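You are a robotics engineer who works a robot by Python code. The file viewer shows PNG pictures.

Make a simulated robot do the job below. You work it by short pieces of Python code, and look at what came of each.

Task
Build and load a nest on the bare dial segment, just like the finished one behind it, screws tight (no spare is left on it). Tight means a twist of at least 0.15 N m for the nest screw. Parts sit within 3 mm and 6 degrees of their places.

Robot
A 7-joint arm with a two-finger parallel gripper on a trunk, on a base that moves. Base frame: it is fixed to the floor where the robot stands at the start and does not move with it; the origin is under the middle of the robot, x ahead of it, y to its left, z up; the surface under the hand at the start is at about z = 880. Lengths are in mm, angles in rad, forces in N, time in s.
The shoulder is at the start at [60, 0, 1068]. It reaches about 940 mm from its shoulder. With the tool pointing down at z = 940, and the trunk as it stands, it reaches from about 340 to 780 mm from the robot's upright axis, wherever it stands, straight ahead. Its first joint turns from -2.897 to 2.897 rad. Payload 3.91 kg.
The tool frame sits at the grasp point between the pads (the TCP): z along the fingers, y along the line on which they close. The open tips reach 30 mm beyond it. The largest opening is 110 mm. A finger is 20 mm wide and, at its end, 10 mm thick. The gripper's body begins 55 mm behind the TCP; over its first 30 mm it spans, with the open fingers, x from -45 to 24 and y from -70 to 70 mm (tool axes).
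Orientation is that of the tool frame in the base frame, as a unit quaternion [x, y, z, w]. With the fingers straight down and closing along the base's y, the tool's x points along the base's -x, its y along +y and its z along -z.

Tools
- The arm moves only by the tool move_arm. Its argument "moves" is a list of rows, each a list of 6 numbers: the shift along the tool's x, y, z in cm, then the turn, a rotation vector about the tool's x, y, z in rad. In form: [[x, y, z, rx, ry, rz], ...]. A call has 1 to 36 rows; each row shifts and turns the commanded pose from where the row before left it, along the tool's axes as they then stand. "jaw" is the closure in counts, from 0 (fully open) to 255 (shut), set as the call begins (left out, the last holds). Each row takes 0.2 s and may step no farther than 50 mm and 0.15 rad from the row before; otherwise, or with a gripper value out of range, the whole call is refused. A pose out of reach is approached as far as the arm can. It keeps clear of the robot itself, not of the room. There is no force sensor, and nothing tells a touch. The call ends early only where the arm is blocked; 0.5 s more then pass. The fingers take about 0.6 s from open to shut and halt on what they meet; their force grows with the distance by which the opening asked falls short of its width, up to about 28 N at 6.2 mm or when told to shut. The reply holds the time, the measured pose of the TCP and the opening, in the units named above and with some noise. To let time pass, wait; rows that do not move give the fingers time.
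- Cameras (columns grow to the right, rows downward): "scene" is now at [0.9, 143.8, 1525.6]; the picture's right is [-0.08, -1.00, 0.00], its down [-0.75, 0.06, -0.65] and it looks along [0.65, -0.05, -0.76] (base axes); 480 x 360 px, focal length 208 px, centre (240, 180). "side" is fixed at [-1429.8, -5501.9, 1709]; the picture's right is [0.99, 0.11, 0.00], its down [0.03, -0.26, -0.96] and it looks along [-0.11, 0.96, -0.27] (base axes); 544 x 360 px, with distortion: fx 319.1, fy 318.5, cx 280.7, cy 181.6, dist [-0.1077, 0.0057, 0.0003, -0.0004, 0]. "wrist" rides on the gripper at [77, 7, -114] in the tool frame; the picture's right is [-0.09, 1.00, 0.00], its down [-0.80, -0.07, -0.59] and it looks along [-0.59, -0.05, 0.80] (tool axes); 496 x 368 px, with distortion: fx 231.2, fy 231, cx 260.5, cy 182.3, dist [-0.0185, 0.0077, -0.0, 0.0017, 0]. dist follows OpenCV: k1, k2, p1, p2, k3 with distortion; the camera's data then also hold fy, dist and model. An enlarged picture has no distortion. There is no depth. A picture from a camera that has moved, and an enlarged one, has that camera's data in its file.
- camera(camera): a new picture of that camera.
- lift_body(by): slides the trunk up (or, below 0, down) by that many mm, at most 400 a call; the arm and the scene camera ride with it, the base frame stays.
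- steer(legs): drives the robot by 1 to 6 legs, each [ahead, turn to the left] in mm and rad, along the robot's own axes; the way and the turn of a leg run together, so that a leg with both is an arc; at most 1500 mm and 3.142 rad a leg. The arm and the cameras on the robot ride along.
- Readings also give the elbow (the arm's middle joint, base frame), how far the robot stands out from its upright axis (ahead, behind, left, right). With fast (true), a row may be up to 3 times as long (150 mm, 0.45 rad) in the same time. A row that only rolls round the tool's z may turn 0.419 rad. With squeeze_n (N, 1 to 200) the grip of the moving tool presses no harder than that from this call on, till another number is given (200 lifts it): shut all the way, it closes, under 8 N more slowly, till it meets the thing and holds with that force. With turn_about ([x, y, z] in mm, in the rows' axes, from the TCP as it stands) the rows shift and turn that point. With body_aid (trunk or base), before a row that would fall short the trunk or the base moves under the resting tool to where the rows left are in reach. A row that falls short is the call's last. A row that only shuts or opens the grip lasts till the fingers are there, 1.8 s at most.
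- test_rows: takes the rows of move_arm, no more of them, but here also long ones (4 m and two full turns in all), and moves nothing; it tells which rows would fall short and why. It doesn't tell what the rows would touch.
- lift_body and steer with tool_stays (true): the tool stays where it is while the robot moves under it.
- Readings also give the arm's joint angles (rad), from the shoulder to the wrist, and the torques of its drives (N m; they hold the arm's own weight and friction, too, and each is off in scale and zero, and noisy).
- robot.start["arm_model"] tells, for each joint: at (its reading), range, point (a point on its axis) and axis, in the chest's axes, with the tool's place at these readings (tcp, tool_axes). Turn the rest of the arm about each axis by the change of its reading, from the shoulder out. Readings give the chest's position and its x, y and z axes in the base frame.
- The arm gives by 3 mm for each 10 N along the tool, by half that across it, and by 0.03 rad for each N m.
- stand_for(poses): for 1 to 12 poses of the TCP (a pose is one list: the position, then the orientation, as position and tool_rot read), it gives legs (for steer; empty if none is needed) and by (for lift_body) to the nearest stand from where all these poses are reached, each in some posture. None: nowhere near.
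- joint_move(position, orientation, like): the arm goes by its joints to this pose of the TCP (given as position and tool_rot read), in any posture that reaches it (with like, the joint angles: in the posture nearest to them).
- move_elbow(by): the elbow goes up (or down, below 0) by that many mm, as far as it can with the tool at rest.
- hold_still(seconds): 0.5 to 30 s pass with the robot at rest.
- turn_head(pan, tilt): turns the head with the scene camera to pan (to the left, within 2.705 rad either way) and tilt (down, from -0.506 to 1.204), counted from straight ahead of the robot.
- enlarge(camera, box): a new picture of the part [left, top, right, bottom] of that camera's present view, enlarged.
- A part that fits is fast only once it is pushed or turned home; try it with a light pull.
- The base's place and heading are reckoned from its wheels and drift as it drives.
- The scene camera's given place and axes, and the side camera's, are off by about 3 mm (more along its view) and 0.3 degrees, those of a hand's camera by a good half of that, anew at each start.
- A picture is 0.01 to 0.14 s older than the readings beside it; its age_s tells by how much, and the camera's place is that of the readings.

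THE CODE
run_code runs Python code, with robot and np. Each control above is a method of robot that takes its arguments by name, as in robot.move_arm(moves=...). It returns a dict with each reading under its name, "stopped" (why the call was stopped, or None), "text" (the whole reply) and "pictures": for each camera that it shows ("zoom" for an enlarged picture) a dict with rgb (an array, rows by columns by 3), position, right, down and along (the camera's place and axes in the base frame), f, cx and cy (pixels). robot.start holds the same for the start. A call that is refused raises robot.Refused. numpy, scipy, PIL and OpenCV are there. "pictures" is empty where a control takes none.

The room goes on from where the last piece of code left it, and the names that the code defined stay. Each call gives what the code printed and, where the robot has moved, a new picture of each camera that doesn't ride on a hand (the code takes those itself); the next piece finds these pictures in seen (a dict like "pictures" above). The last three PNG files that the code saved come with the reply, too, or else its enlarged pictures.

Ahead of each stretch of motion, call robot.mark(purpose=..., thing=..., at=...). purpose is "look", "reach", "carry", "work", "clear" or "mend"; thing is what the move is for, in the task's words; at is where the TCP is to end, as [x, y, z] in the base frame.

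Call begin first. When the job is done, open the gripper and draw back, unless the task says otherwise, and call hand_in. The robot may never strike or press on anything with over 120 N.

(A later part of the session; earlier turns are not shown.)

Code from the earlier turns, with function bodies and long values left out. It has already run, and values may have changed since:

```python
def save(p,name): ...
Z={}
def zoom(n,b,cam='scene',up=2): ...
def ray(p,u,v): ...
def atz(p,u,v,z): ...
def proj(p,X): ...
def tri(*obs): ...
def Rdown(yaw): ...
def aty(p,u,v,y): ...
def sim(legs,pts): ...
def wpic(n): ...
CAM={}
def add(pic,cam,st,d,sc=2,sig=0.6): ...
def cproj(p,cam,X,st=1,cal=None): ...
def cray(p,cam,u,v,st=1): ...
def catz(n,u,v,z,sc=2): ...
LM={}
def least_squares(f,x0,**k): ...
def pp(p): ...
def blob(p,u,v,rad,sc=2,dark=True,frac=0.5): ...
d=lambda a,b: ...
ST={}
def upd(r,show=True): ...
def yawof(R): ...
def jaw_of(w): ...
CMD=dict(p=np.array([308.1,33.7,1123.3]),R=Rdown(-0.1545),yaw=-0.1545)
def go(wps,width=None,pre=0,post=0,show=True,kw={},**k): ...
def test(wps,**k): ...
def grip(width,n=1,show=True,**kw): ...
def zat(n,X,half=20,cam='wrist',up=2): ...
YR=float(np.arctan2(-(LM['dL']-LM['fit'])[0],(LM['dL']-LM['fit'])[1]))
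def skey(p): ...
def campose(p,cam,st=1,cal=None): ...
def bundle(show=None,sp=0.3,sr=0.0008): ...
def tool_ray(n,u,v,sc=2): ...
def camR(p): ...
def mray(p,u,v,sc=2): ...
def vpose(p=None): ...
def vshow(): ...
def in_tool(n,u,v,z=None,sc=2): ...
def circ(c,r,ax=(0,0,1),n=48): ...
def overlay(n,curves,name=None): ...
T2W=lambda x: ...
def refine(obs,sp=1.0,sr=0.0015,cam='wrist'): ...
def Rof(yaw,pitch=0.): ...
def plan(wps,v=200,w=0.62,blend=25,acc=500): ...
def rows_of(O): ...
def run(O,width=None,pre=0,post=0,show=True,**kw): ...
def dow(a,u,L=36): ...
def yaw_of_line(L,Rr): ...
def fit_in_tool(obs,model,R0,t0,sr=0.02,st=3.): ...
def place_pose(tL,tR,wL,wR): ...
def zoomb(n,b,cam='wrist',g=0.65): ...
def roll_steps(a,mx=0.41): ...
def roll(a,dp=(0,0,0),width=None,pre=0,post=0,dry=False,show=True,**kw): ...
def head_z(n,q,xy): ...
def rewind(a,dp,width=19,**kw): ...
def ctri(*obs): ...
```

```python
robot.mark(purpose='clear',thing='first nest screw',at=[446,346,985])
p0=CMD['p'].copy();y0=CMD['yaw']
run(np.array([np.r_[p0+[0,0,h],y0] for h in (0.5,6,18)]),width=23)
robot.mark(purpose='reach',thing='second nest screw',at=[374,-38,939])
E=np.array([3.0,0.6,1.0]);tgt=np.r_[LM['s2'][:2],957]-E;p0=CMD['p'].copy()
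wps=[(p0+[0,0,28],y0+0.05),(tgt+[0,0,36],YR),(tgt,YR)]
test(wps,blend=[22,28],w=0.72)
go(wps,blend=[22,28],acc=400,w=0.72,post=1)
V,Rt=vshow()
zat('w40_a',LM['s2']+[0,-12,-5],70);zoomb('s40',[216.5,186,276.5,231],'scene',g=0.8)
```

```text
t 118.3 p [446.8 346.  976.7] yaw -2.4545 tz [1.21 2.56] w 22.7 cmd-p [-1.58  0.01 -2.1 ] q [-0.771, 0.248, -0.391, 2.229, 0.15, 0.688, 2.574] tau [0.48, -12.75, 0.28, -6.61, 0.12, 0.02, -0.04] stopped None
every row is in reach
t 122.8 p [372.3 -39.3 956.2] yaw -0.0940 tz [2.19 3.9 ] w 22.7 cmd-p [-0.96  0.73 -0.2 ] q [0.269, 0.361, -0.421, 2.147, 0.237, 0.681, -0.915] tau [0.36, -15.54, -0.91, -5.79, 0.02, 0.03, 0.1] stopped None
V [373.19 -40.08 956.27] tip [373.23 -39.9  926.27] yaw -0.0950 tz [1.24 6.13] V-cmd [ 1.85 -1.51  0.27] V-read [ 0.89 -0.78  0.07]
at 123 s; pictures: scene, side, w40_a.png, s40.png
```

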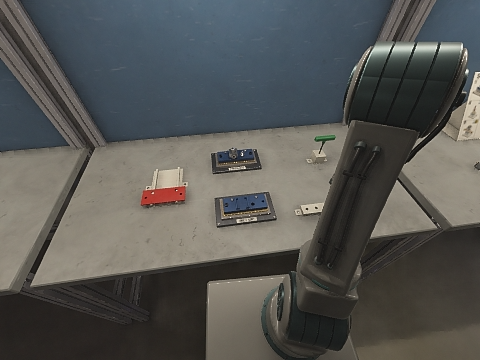

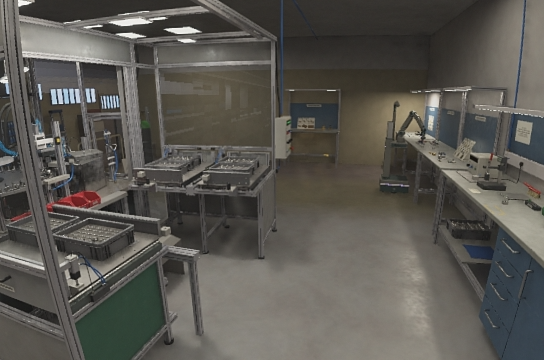

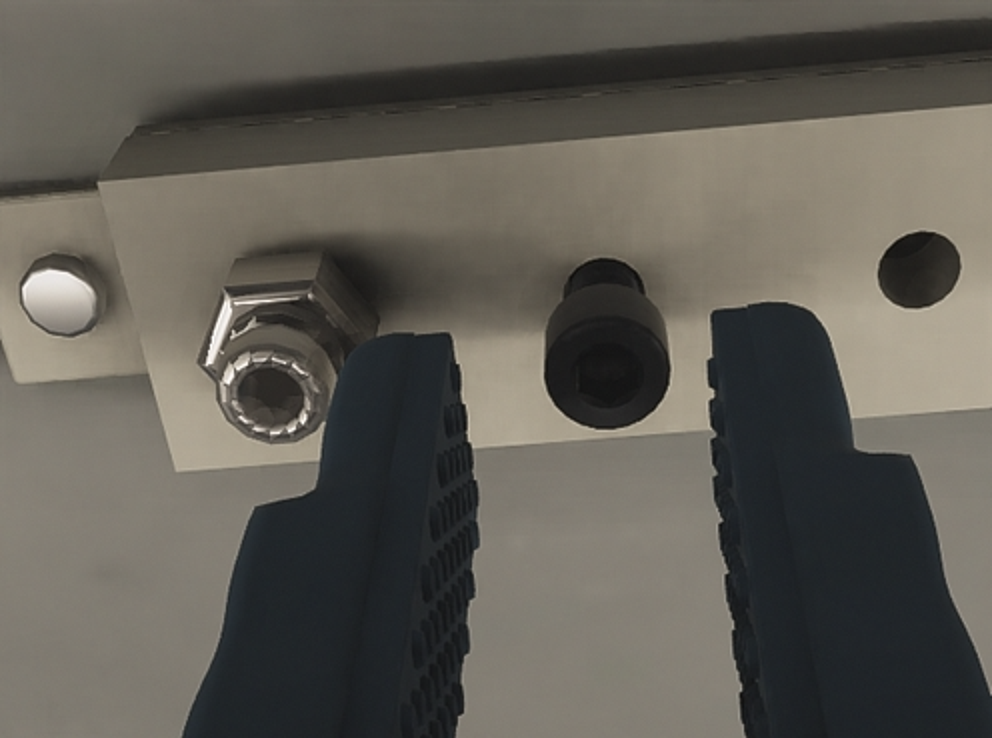

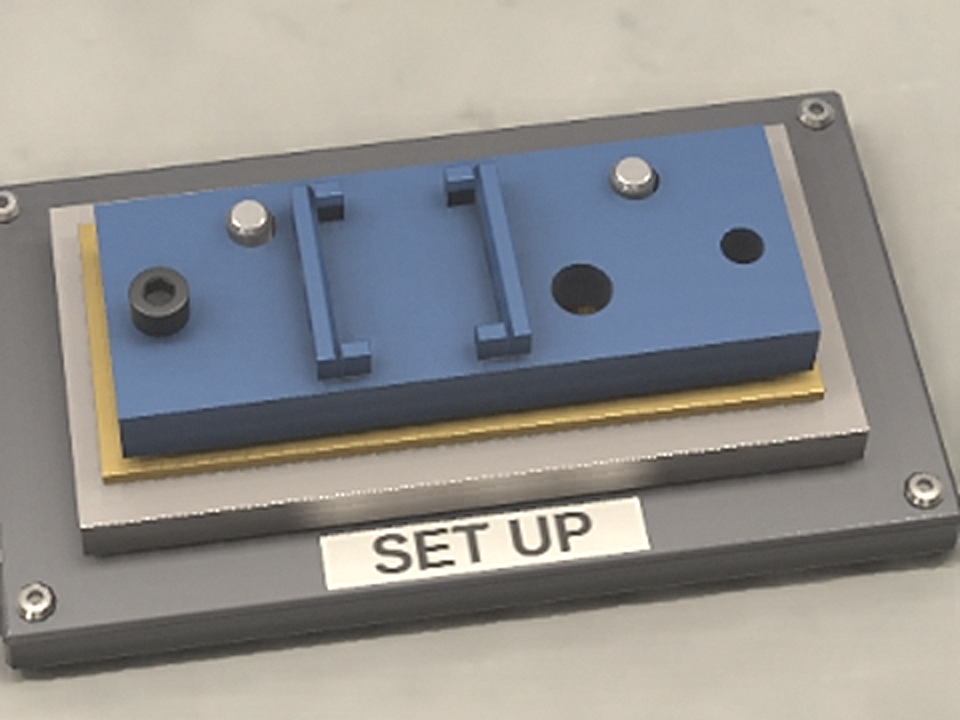

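```python
print('left head',head_z('s40',(159,290),LM['hSL']),'plate',catz('s40',742,245,925.9)-LM['nSR'])
refine({'w40_a':dict(s2=(607,373),fit=(270,394),rFR=(98,183),rBR=(177,471),rivR=(58,299))})
V,Rt=vshow()
dv=LM['s2']-V;dv[2]=LM['s2'][2]-7.8+30-V[2];print(dv)
go([(CMD['p']+dv-Rt.apply([0,0,30])*[1,1,0],YR)],v=70,acc=200,post=1)
V,Rt=vshow()
zoomb('w41_a',[215,110,305,176.8],g=0.6)
overlay('w41_a',[circ(T2W([0,0,22]),6.5)])
```

```text
left head (np.float64(935.5179896132521), array([-0.02, -0.15])) plate [ 0.21  0.06 -0.03]
refine [ 0.32  0.17 -0.44] [ 0.71 -0.14  1.04] res [-0.2  0.1  0.5  1.3 -0.3 -0.7 -0.6 -0.6  0.6 -0.2]
V [373.05 -39.74 956.67] tip [373.07 -39.54 926.67] yaw -0.0959 tz [0.63 6.76] V-cmd [ 1.7  -1.17  0.67] V-read [ 0.75 -0.44  0.47]
[  1.3    1.77 -17.92]
t 124.0 p [373.8 -37.2 938.8] yaw -0.0940 tz [-1.81  4.09] w 22.7 cmd-p [-1.18  0.19 -0.72] q [0.281, 0.398, -0.401, 2.155, 0.264, 0.637, -0.929] tau [0.74, -15.43, -0.38, -5.69, 0.15, -0.07, -0.02] stopped None
V [375.71 -38.35 938.76] tip [375.7  -38.21 908.76] yaw -0.0941 tz [-0.44  4.88] V-cmd [ 3.09 -1.34  0.69] V-read [ 1.91 -1.15 -0.04]
at 124 s; pictures: scene, side, w41_a.png, w41_a_o.png
```

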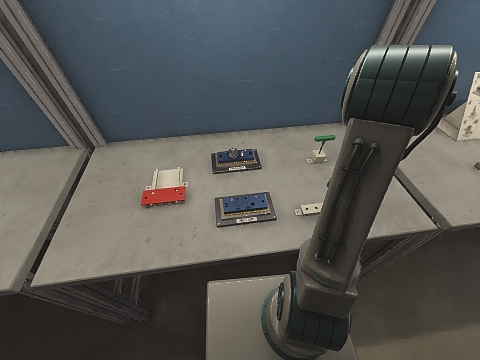

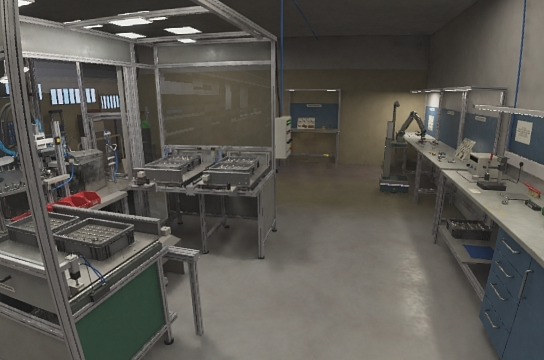

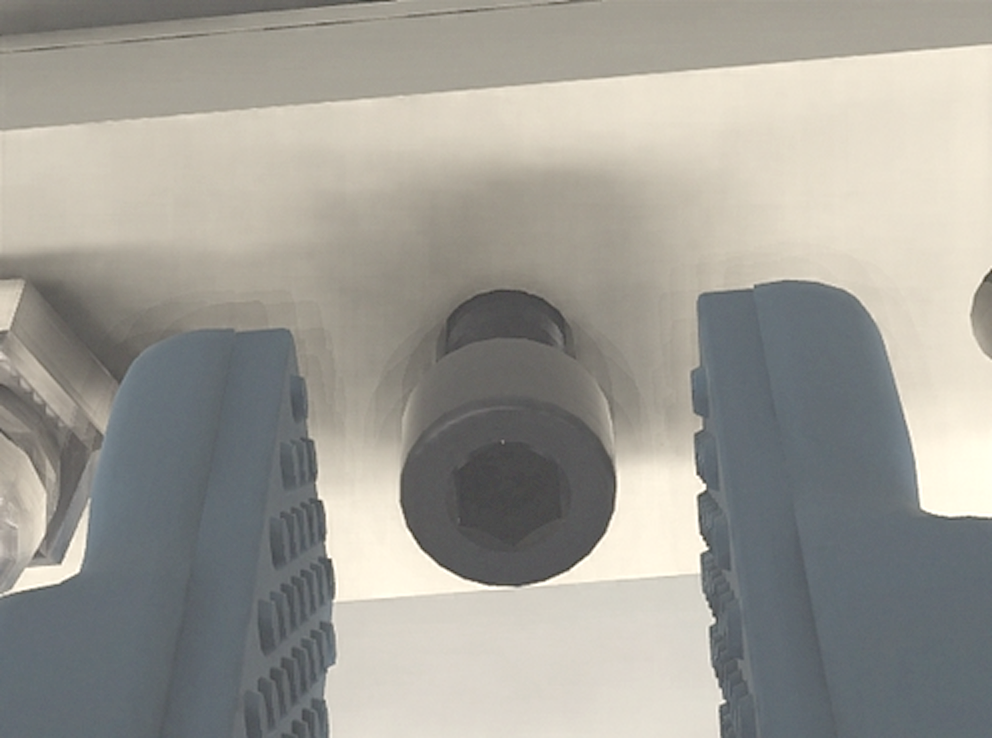

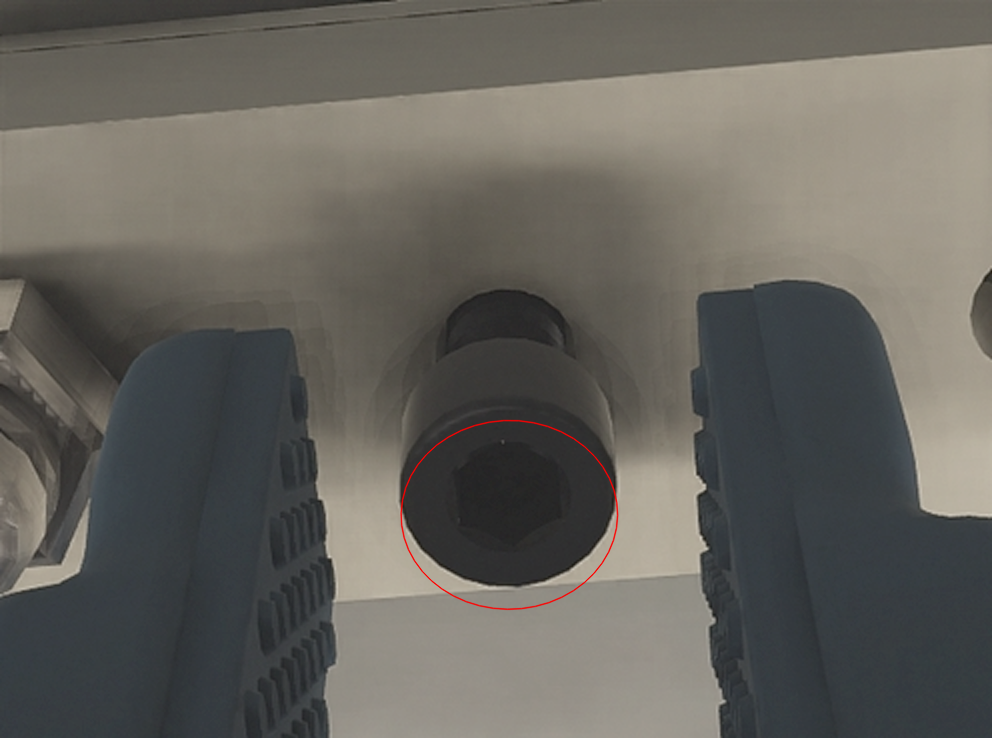

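```python
dv=Rt.apply([1.2,0,0]);dv[2]=0
run(np.array([np.r_[CMD['p']+dv,YR]]),show=False)
grip(0,n=2,squeeze_n=16)
robot.mark(purpose='carry',thing='second nest screw',at=[435,219,960])
go([(CMD['p']+[0,0,22],YR)],v=35,acc=120)
assert ST['r']['width']>11
E=np.array([2.0,0.0,1.0]);Y7=3.15;ZP=925.9
tgt=np.r_[LM['hSR'][:2],ZP+7+55]-E;p0=CMD['p'].copy()
wps=[(p0+[0,0,50],YR+0.1),(tgt+[0,0,22],Y7),(tgt,Y7)]
test(wps,blend=[30,20],v=170,w=0.72,acc=300)
go(wps,blend=[30,20],v=170,w=0.72,acc=300,post=1)
V,Rt=vshow()
zoomb('w42_a',[215,95,305,161.8],g=0.6);zoomb('w42_b',[60,0,400,252],g=0.8);zat('s42',np.r_[LM['hSR'][:2],ZP+12],16,'scene')
```

```text
t 125.7 p [372.3 -36.7 938.4] yaw -0.0940 tz [0.19 4.  ] w 11.7 cmd-p [-0.87 -0.2  -0.32] q [0.283, 0.396, -0.401, 2.159, 0.262, 0.635, -0.93] tau [0.68, -15.56, -0.57, -5.75, 0.08, 0.05, 0.0] stopped None
t 127.0 p [372.7 -36.8 959.6] yaw -0.0940 tz [0.09 2.  ] w 11.7 cmd-p [-1.27 -0.1   0.48] q [0.264, 0.353, -0.421, 2.143, 0.227, 0.691, -0.897] tau [-0.1, -15.47, -0.65, -6.62, -0.03, 0.13, 0.02] stopped None
every row is in reach
t 132.9 p [434.6 218.7 986. ] yaw -3.1336 tz [3.99 2.02] w 11.7 cmd-p [-1.18 -0.06  0.9 ] q [0.744, 0.239, 0.897, 2.292, -0.284, 0.716, -2.948] tau [0.63, -10.39, 2.27, -6.19, 0.11, -0.09, 0.0] stopped None
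V [435.17 219.69 987.06] tip [435.25 219.71 957.06] yaw -3.1345 tz [2.74 0.6 ] V-cmd [1.76 1.05 0.16] V-read [0.57 0.99 1.06]
at 133 s; pictures: scene, side, w42_a.png, w42_b.png, s42.png
```

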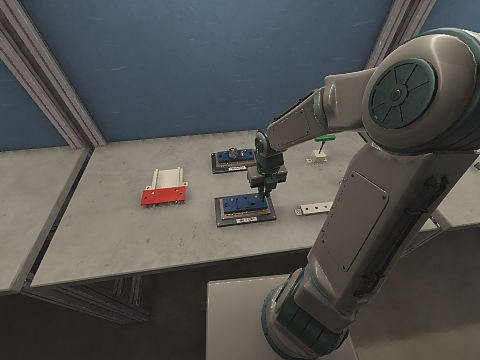

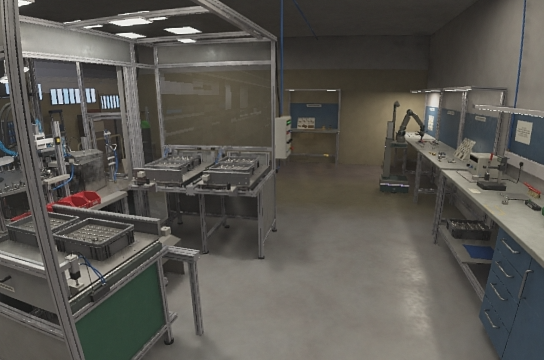

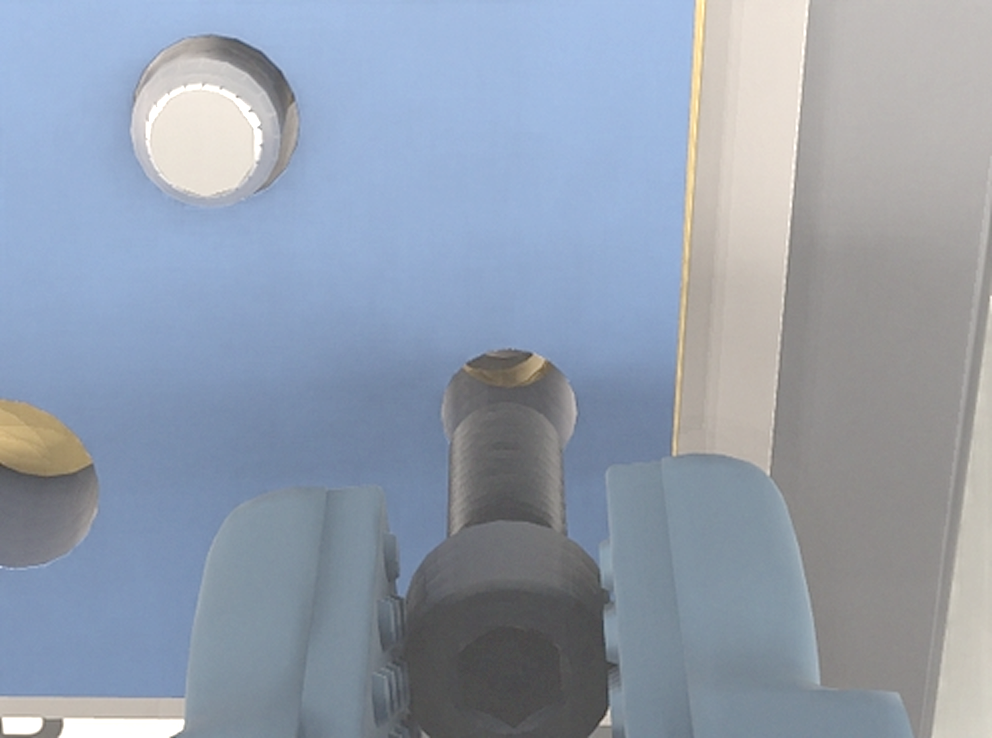

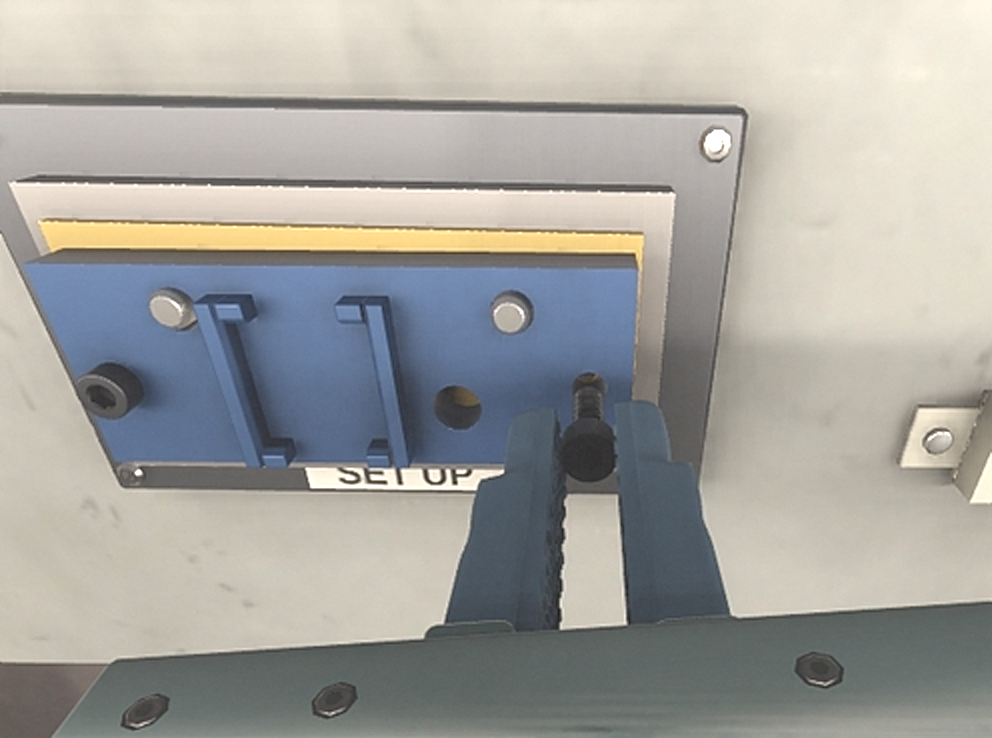

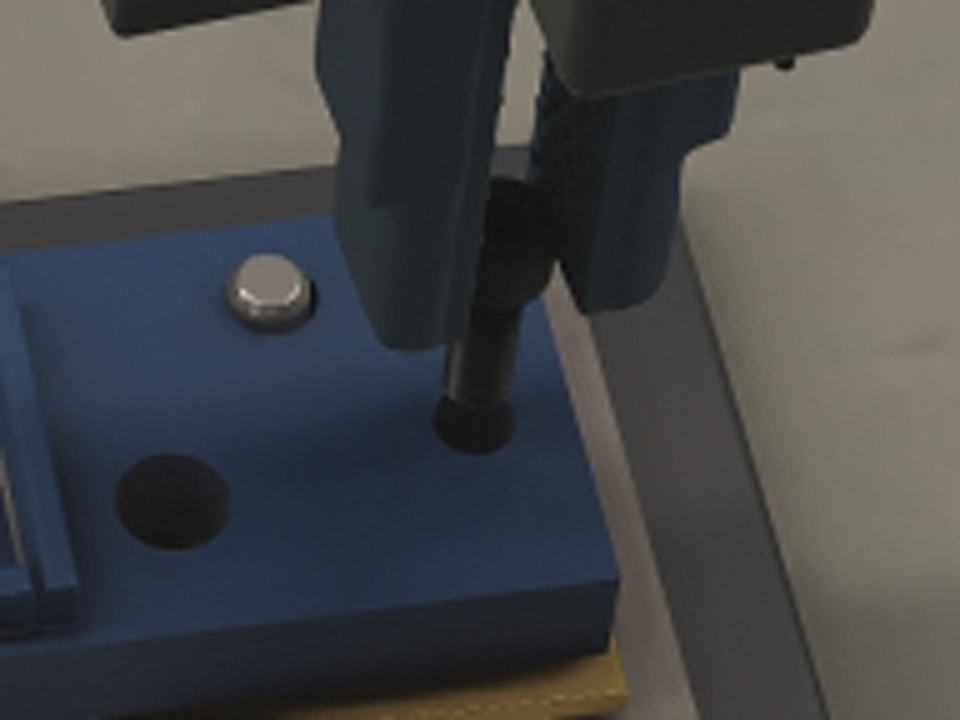

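```python
refine({'w42_a':dict(nSR=(510,411)),'w42_b':dict(gBL=(9,184),gBR=(674,193),nF=(458,407),nBR=(637,268),nBL=(25,263))})
V,Rt=vshow()
HT=in_tool('w42_a',508,680,22);TT=in_tool('w42_a',503,403,53.8)-[4,0,0];print(HT,TT)
dv=(LM['nSR']+LM['hSR'])/2-T2W(TT);print(dv,T2W(TT))
assert np.linalg.norm(dv[:2])<2.5
p0=CMD['p']+np.r_[dv[:2]*0.9,0];e0=(ST['p']-CMD['p'])[2]
run(np.array([np.r_[p0+[0,0,-h],Y7] for h in (1.5,4,6,8,11)]))
e1=(ST['p']-CMD['p'])[2];print(e0,e1)
if e1-e0<1.8:
    run(np.array([np.r_[p0+[0,0,-h],Y7] for h in (14,18,21.5,24,26,27.5,28.5)]),post=1)
V,Rt=vshow();print('head top',T2W(HT))
zoomb('w43_a',[215,110,305,176.8],g=0.6);zoomb('s43',[248,188,274,207.5],'scene',g=0.6)
```

```text
refine [ 1.22 -0.   -0.5 ] [0.19 0.43 1.08] res [-0.2 -0.   0.6 -0.6  0.6 -0.3 -0.4 -0.2  0.4  0.6 -0.4  0.5]
V [435.38 218.39 987.44] tip [435.47 218.38 957.44] yaw -3.1351 tz [ 2.85 -0.39] V-cmd [ 1.97 -0.25  0.54] V-read [ 0.78 -0.31  1.44]
[ 0.14 -0.1  22.  ] [-0.13 -0.05 53.8 ]
[ -0.01   0.05 -17.81] [435.41 218.41 933.64]
t 134.2 p [432.2 219.2 976.3] yaw -3.1336 tz [3.99 2.02] w 11.7 cmd-p [ 1.2  -0.52 -0.4 ] q [0.719, 0.264, 0.874, 2.306, -0.319, 0.686, -2.915] tau [0.53, -10.75, 2.34, -5.99, 0.18, -0.03, -0.02] stopped None
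-0.8999999999999773 0.39999999999997726
t 135.8 p [433.8 218.8 960.4] yaw -3.1316 tz [5.99 2.03] w 11.7 cmd-p [-0.4  -0.12 -2.  ] q [0.679, 0.307, 0.84, 2.316, -0.377, 0.648, -2.862] tau [1.4, -9.28, 1.74, -4.09, -0.16, 0.07, 0.0] stopped None
V [435.52 220.04 960.69] tip [435.67 220.07 930.69] yaw -3.1332 tz [4.98 1.04] V-cmd [2.12 1.36 2.29] V-read [1.72 1.24 0.29]
head top [435.77 220.17 938.69]
at 136 s; pictures: scene, side, w43_a.png, s43.png
```

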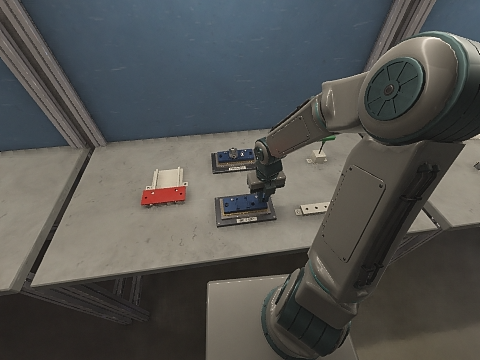

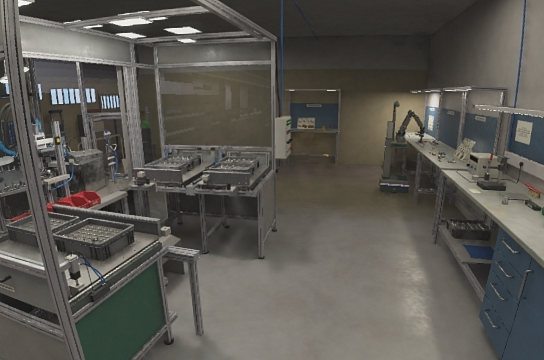

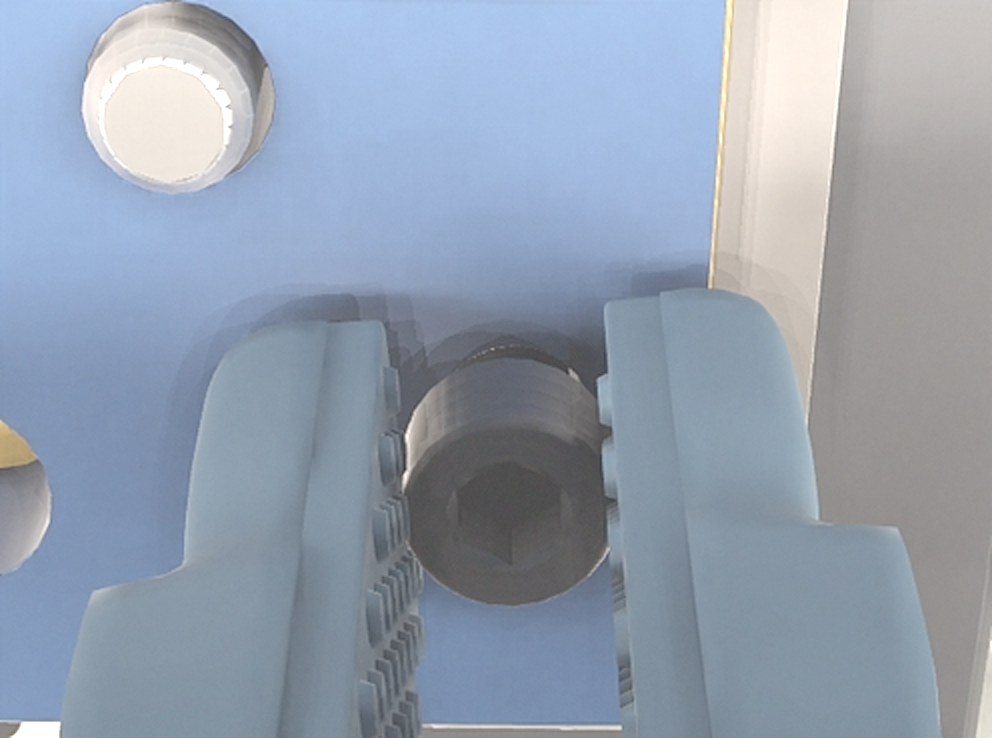

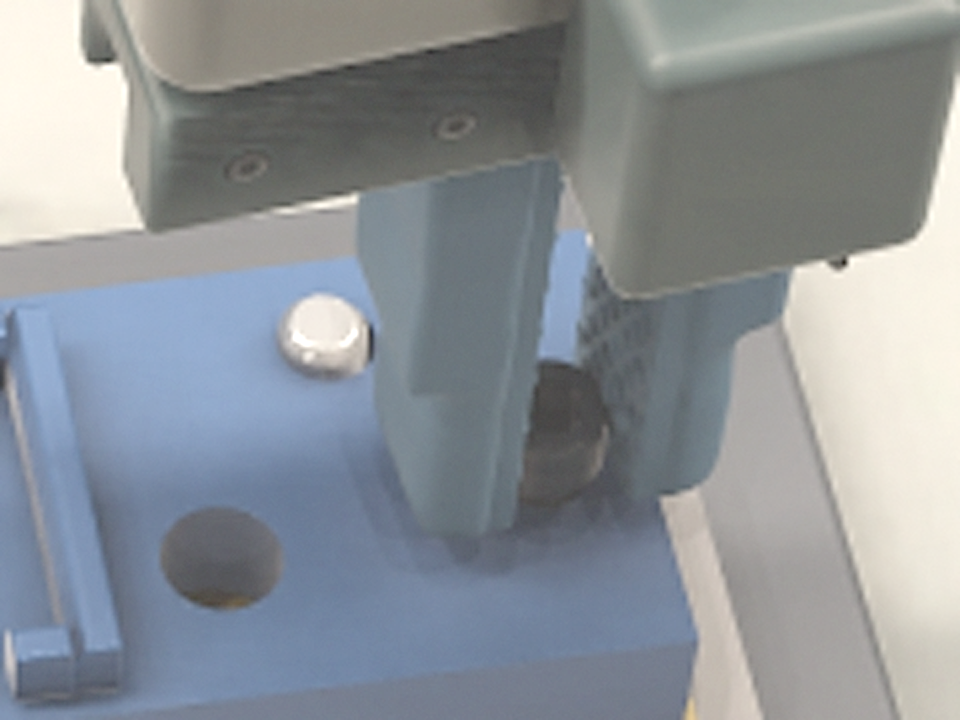

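```python
print('before',head_z('s43',(552,407),LM['hSR']))
robot.mark(purpose='work',thing='second nest screw',at=[435,219,957])
roll(6.0,dry=True)
roll(6.0,dp=(0.3,0,-1.2))
V,Rt=vshow()
rewind(5.95,[0,0,1.3])
V,Rt=vshow()
zoomb('w44_a',[215,110,305,176.8],g=0.6);zoomb('s44',[248,188,274,207.5],'scene',g=0.6)
```

```text
before (np.float64(938.1839409602079), array([-0.11, -0.23]))
every row is in reach
t 139.5 p [434.6 219.5 959.5] yaw -2.8445 tz [3.66 2.57] w 11.9 cmd-p [-0.9  -0.82 -2.3 ] q [-0.405, 0.232, -0.367, 2.318, 0.152, 0.607, 2.615] tau [1.5, -10.89, -0.95, -4.53, -0.51, -0.09, 0.09] stopped None
V [434.6  218.51 959.01] tip [434.72 218.59 929.01] yaw -2.8469 tz [4.07 2.84] V-cmd [ 0.9  -0.17  1.81] V-read [-0.   -0.99 -0.49]
t 143.4 p [433.6 219.1 958.7] yaw 3.1076 tz [-6.   0.1] w 19.1 cmd-p [ 0.1  -0.42 -0.2 ] q [0.637, 0.3, 0.791, 2.316, -0.356, 0.646, -2.841] tau [-0.37, -10.79, 2.21, -5.97, 0.12, 0.04, 0.08] stopped None
V [434.96 219.55 958.8 ] tip [434.86 219.5  928.8 ] yaw 3.1057 tz [-3.2  -1.72] V-cmd [1.26 0.87 0.3 ] V-read [1.36 0.45 0.1 ]
at 143 s; pictures: scene, side, w44_a.png, s44.png
```

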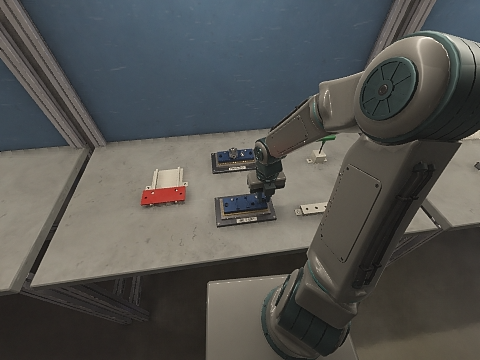

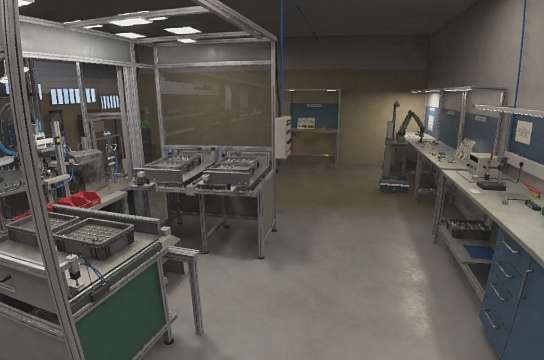

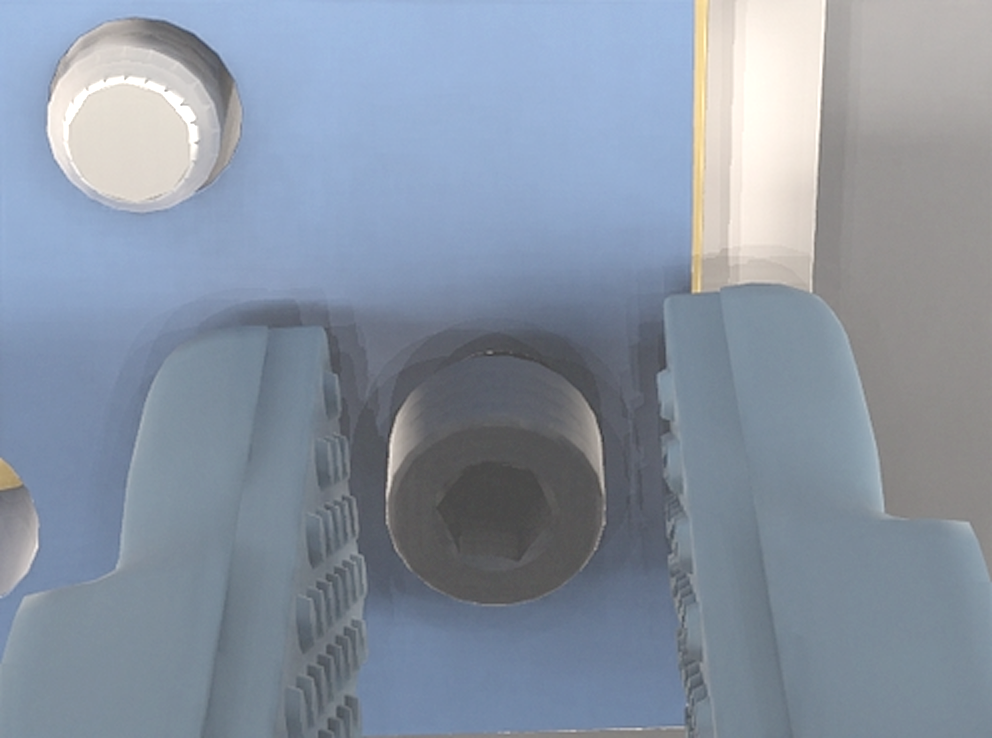

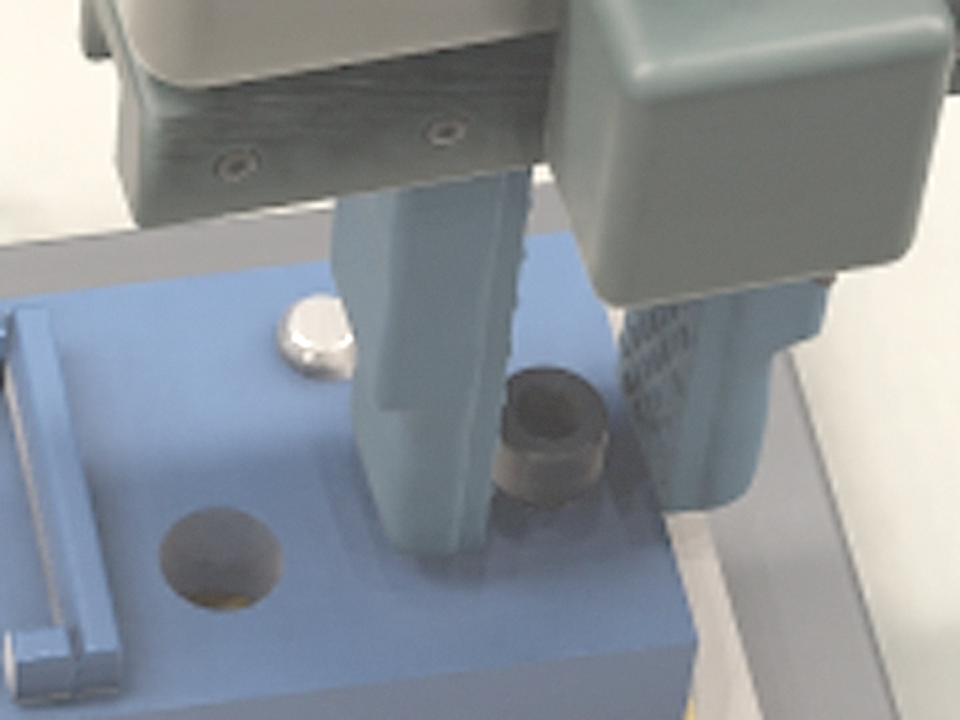

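```python
print(head_z('s44',(549,414),LM['hSR']))
roll(6.0,dp=(0,0,-1.1),width=0,pre=1)
rewind(6.0,[0,0,0.6])
zoomb('s45',[248,188,274,207.5],'scene',g=0.6)
roll(6.0,dp=(0,0,-1.1),width=0,pre=1)
rewind(6.0,[0,0,1.0])
V,Rt=vshow()
zoomb('w46_a',[215,110,305,176.8],g=0.6);zoomb('s46',[248,188,274,207.5],'scene',g=0.6)
```

```text
(np.float64(936.8959489872835), array([-0.02, -0.05]))
t 147.7 p [434.1 218.4 958.2] yaw -2.8971 tz [1.98 0.24] w 12.1 cmd-p [-0.4   0.28 -0.8 ] q [-0.429, 0.237, -0.391, 2.32, 0.161, 0.607, 2.658] tau [-0.06, -11.54, 0.03, -5.8, -0.04, -0.04, 0.05] stopped None
t 151.7 p [434.6 218.6 958.5] yaw 3.1076 tz [-0.03 -2.  ] w 19.2 cmd-p [-0.9   0.08 -0.5 ] q [0.634, 0.302, 0.791, 2.318, -0.363, 0.641, -2.833] tau [0.14, -11.06, 2.28, -5.89, 0.06, -0.03, 0.07] stopped None
t 156.0 p [434.3 218.4 956.2] yaw -2.9030 tz [1.51 4.21] w 12.9 cmd-p [-0.6   0.28  0.7 ] q [-0.435, 0.243, -0.398, 2.318, 0.173, 0.606, 2.651] tau [0.72, -12.51, 0.17, -5.29, 0.04, -0.09, 0.02] stopped None
t 160.1 p [435.1 217.6 957.5] yaw 3.1076 tz [-2.    0.03] w 19.4 cmd-p [-1.4   1.08  0.4 ] q [0.63, 0.307, 0.787, 2.313, -0.361, 0.646, -2.833] tau [0.28, -11.57, 2.01, -5.96, -0.02, 0.04, 0.04] stopped None
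V [436.73 219.97 957.97] tip [436.66 219.97 927.97] yaw 3.1045 tz [-2.63  0.29] V-cmd [3.03 1.29 0.07] V-read [1.63 2.37 0.47]
at 160 s; pictures: scene, side, s45.png, w46_a.png, s46.png
```

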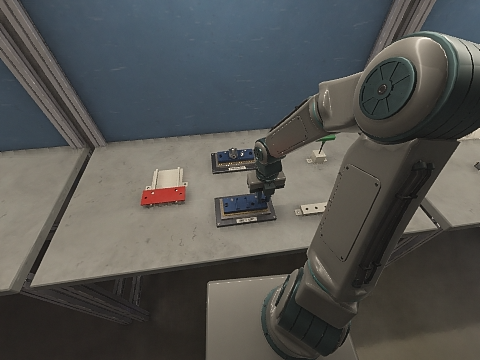

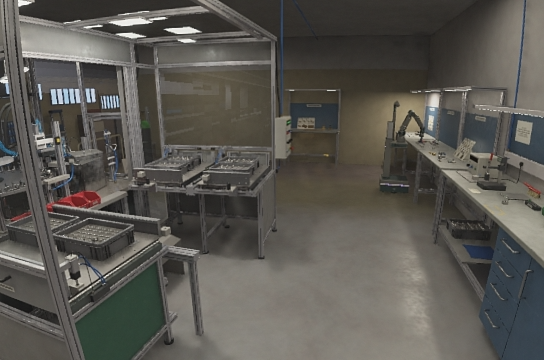

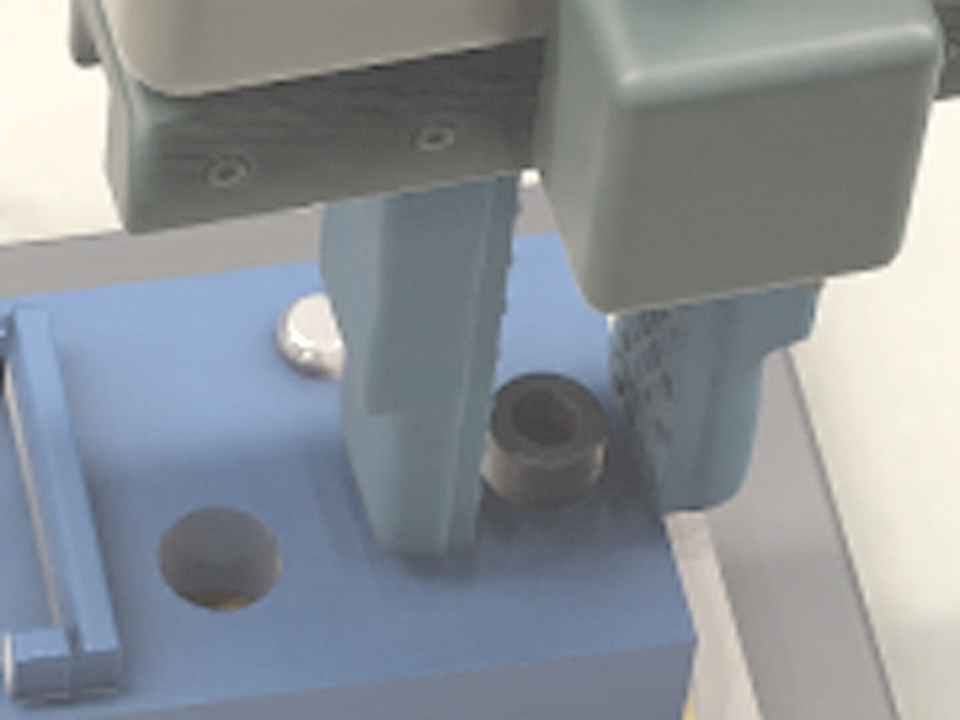

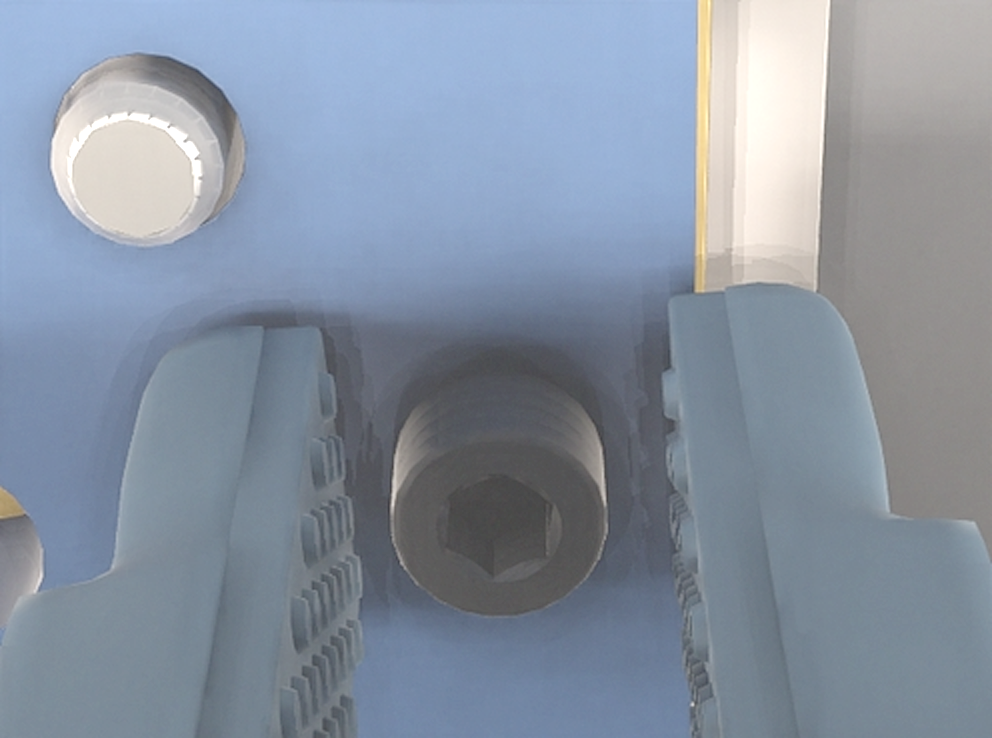

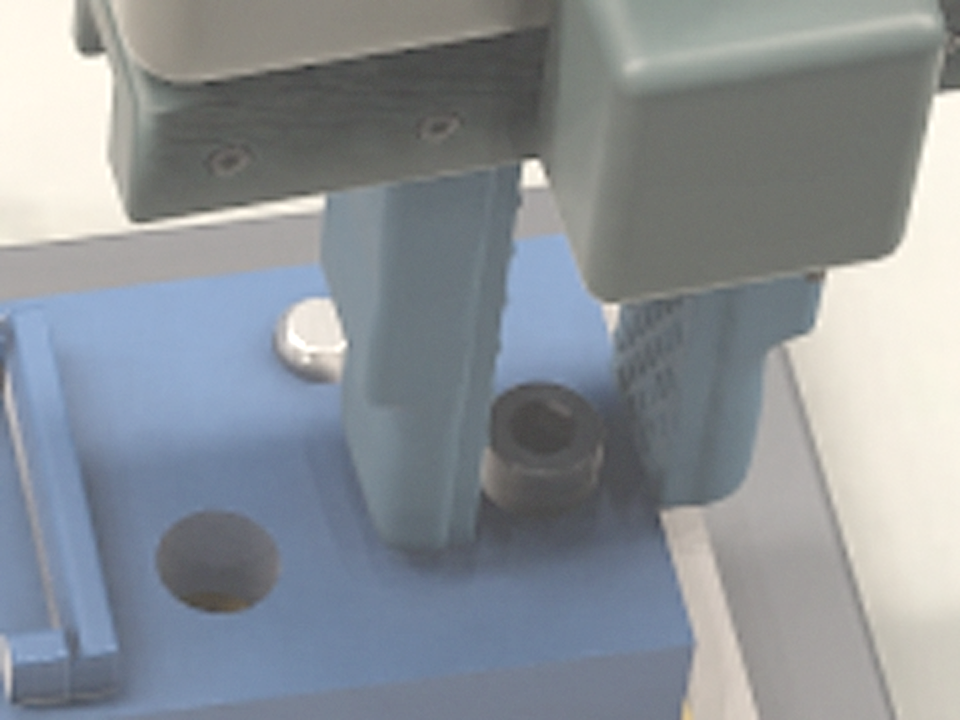

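```python
print(head_z('s46',(545,429),LM['hSR']))
run(np.array([np.r_[CMD['p']+[-0.3,0,0.2],CMD['yaw']]]),width=0,squeeze_n=200)
roll(4.0,dp=(0,0,-0.7))
zoomb('w47_a',[215,110,305,176.8],g=0.6)
if abs(ST['r']['joint torques'][6])<0.15:
    roll(2.0,dp=(0,0,-0.3))
    zoomb('w47_b',[215,110,305,176.8],g=0.6)
```

```text
(np.float64(934.6879280714487), array([0.01, 0.03]))
t 160.6 p [435.  218.1 957.6] yaw 3.1096 tz [0. 0.] w 11.9 cmd-p [-1.6   0.58  0.5 ] q [0.632, 0.304, 0.787, 2.314, -0.361, 0.642, -2.834] tau [1.27, -11.8, 2.17, -4.16, 0.05, 0.59, -0.04] stopped None
t 163.2 p [432.9 219.4 957.5] yaw -0.9023 tz [0.87 1.8 ] w 11.6 cmd-p [ 0.5  -0.72 -0.1 ] q [-0.098, 0.223, -0.026, 2.321, 0.016, 0.597, 0.808] tau [1.43, -11.46, -0.63, -5.32, -0.28, -0.34, 0.05] stopped None
t 164.8 p [434.4 220.5 956.8] yaw -2.9050 tz [1.75 2.22] w 11.5 cmd-p [-1.   -1.82  0.3 ] q [-0.449, 0.243, -0.41, 2.318, 0.173, 0.602, 2.655] tau [0.43, -11.68, -0.33, -3.81, -0.21, 0.51, 0.07] stopped None
at 165 s; pictures: scene, side, w47_a.png, w47_b.png
```

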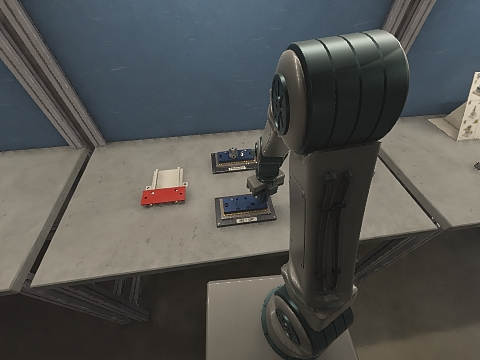

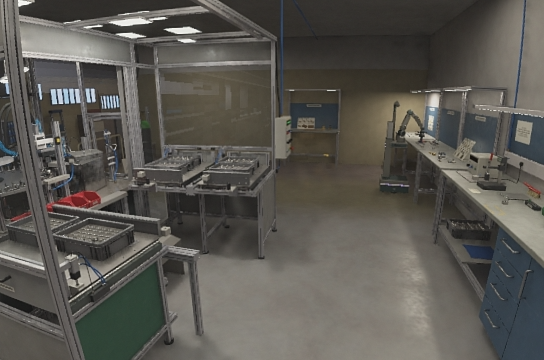

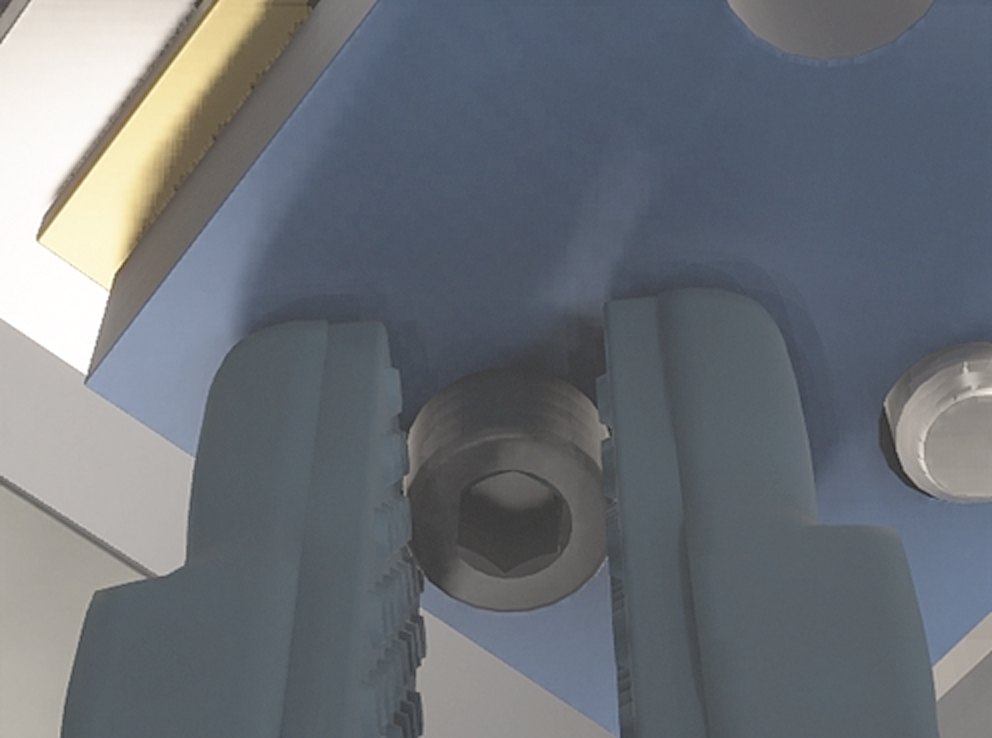

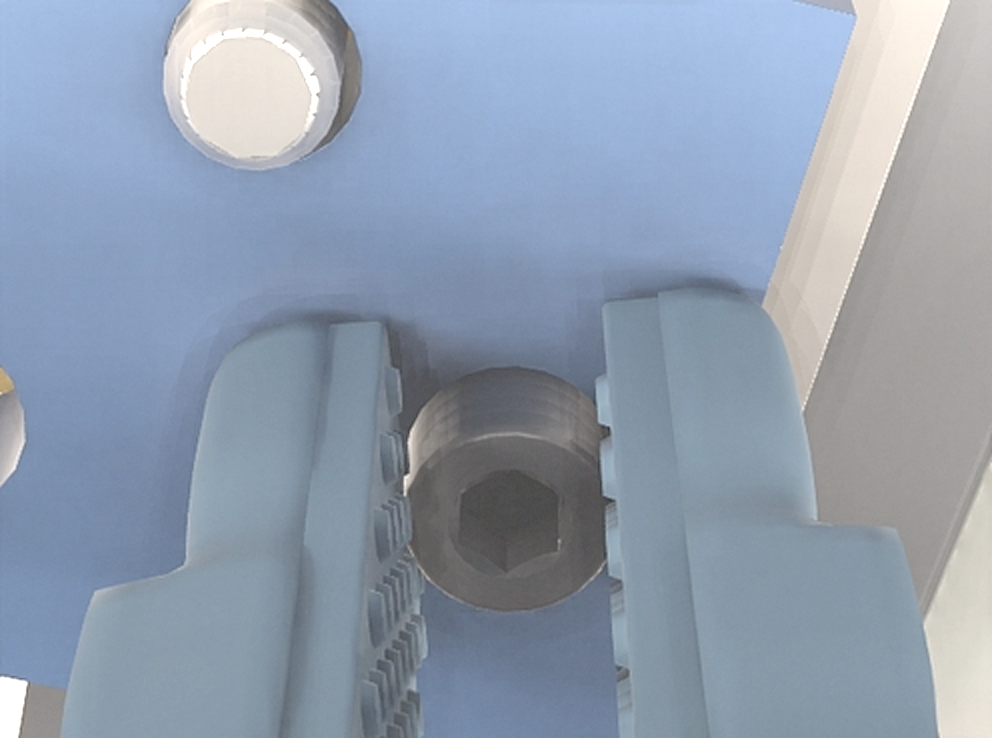

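```python
rewind(3.6,[0,0,0.8])
zoomb('w48_a',[215,110,305,176.8],g=0.6)
run(np.array([np.r_[CMD['p'],CMD['yaw']]]),width=0)
roll(1.8,dp=(0,0,-0.3))
zoomb('w48_b',[215,110,305,176.8],g=0.6)
if abs(ST['r']['joint torques'][6])<0.15:
    roll(1.8,dp=(0,0,-0.3))
    zoomb('w48_c',[215,110,305,176.8],g=0.6)
```

```text
t 167.7 p [434.  220.2 957.3] yaw 0.7086 tz [0. 0.] w 18.8 cmd-p [-0.6  -1.52  0.6 ] q [0.15, 0.232, 0.244, 2.316, -0.094, 0.606, -0.696] tau [0.73, -12.41, 1.33, -6.19, 0.01, 0.08, 0.04] stopped None
t 168.2 p [434.1 219.3 957.3] yaw 0.7004 tz [-3.25  3.07] w 12.1 cmd-p [-0.7  -0.62  0.6 ] q [0.15, 0.232, 0.244, 2.316, -0.091, 0.606, -0.693] tau [1.21, -12.98, 0.33, -5.59, -0.15, 0.15, -0.03] stopped None
t 169.8 p [433.2 217.1 957.8] yaw -1.0939 tz [3.79 2.38] w 11.3 cmd-p [ 0.2   1.58 -0.2 ] q [-0.152, 0.223, -0.089, 2.321, 0.044, 0.593, 0.967] tau [0.65, -11.5, -0.01, -4.46, -0.05, 0.5, 0.09] stopped None
t 171.4 p [432.7 218.3 956.7] yaw -2.8909 tz [-2.23  1.73] w 12.2 cmd-p [0.7  0.38 0.6 ] q [-0.424, 0.241, -0.384, 2.318, 0.157, 0.607, 2.656] tau [1.02, -12.34, -0.48, -6.6, 0.24, -0.25, 0.15] stopped None
at 171 s; pictures: scene, side, w48_a.png, w48_b.png, w48_c.png
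```

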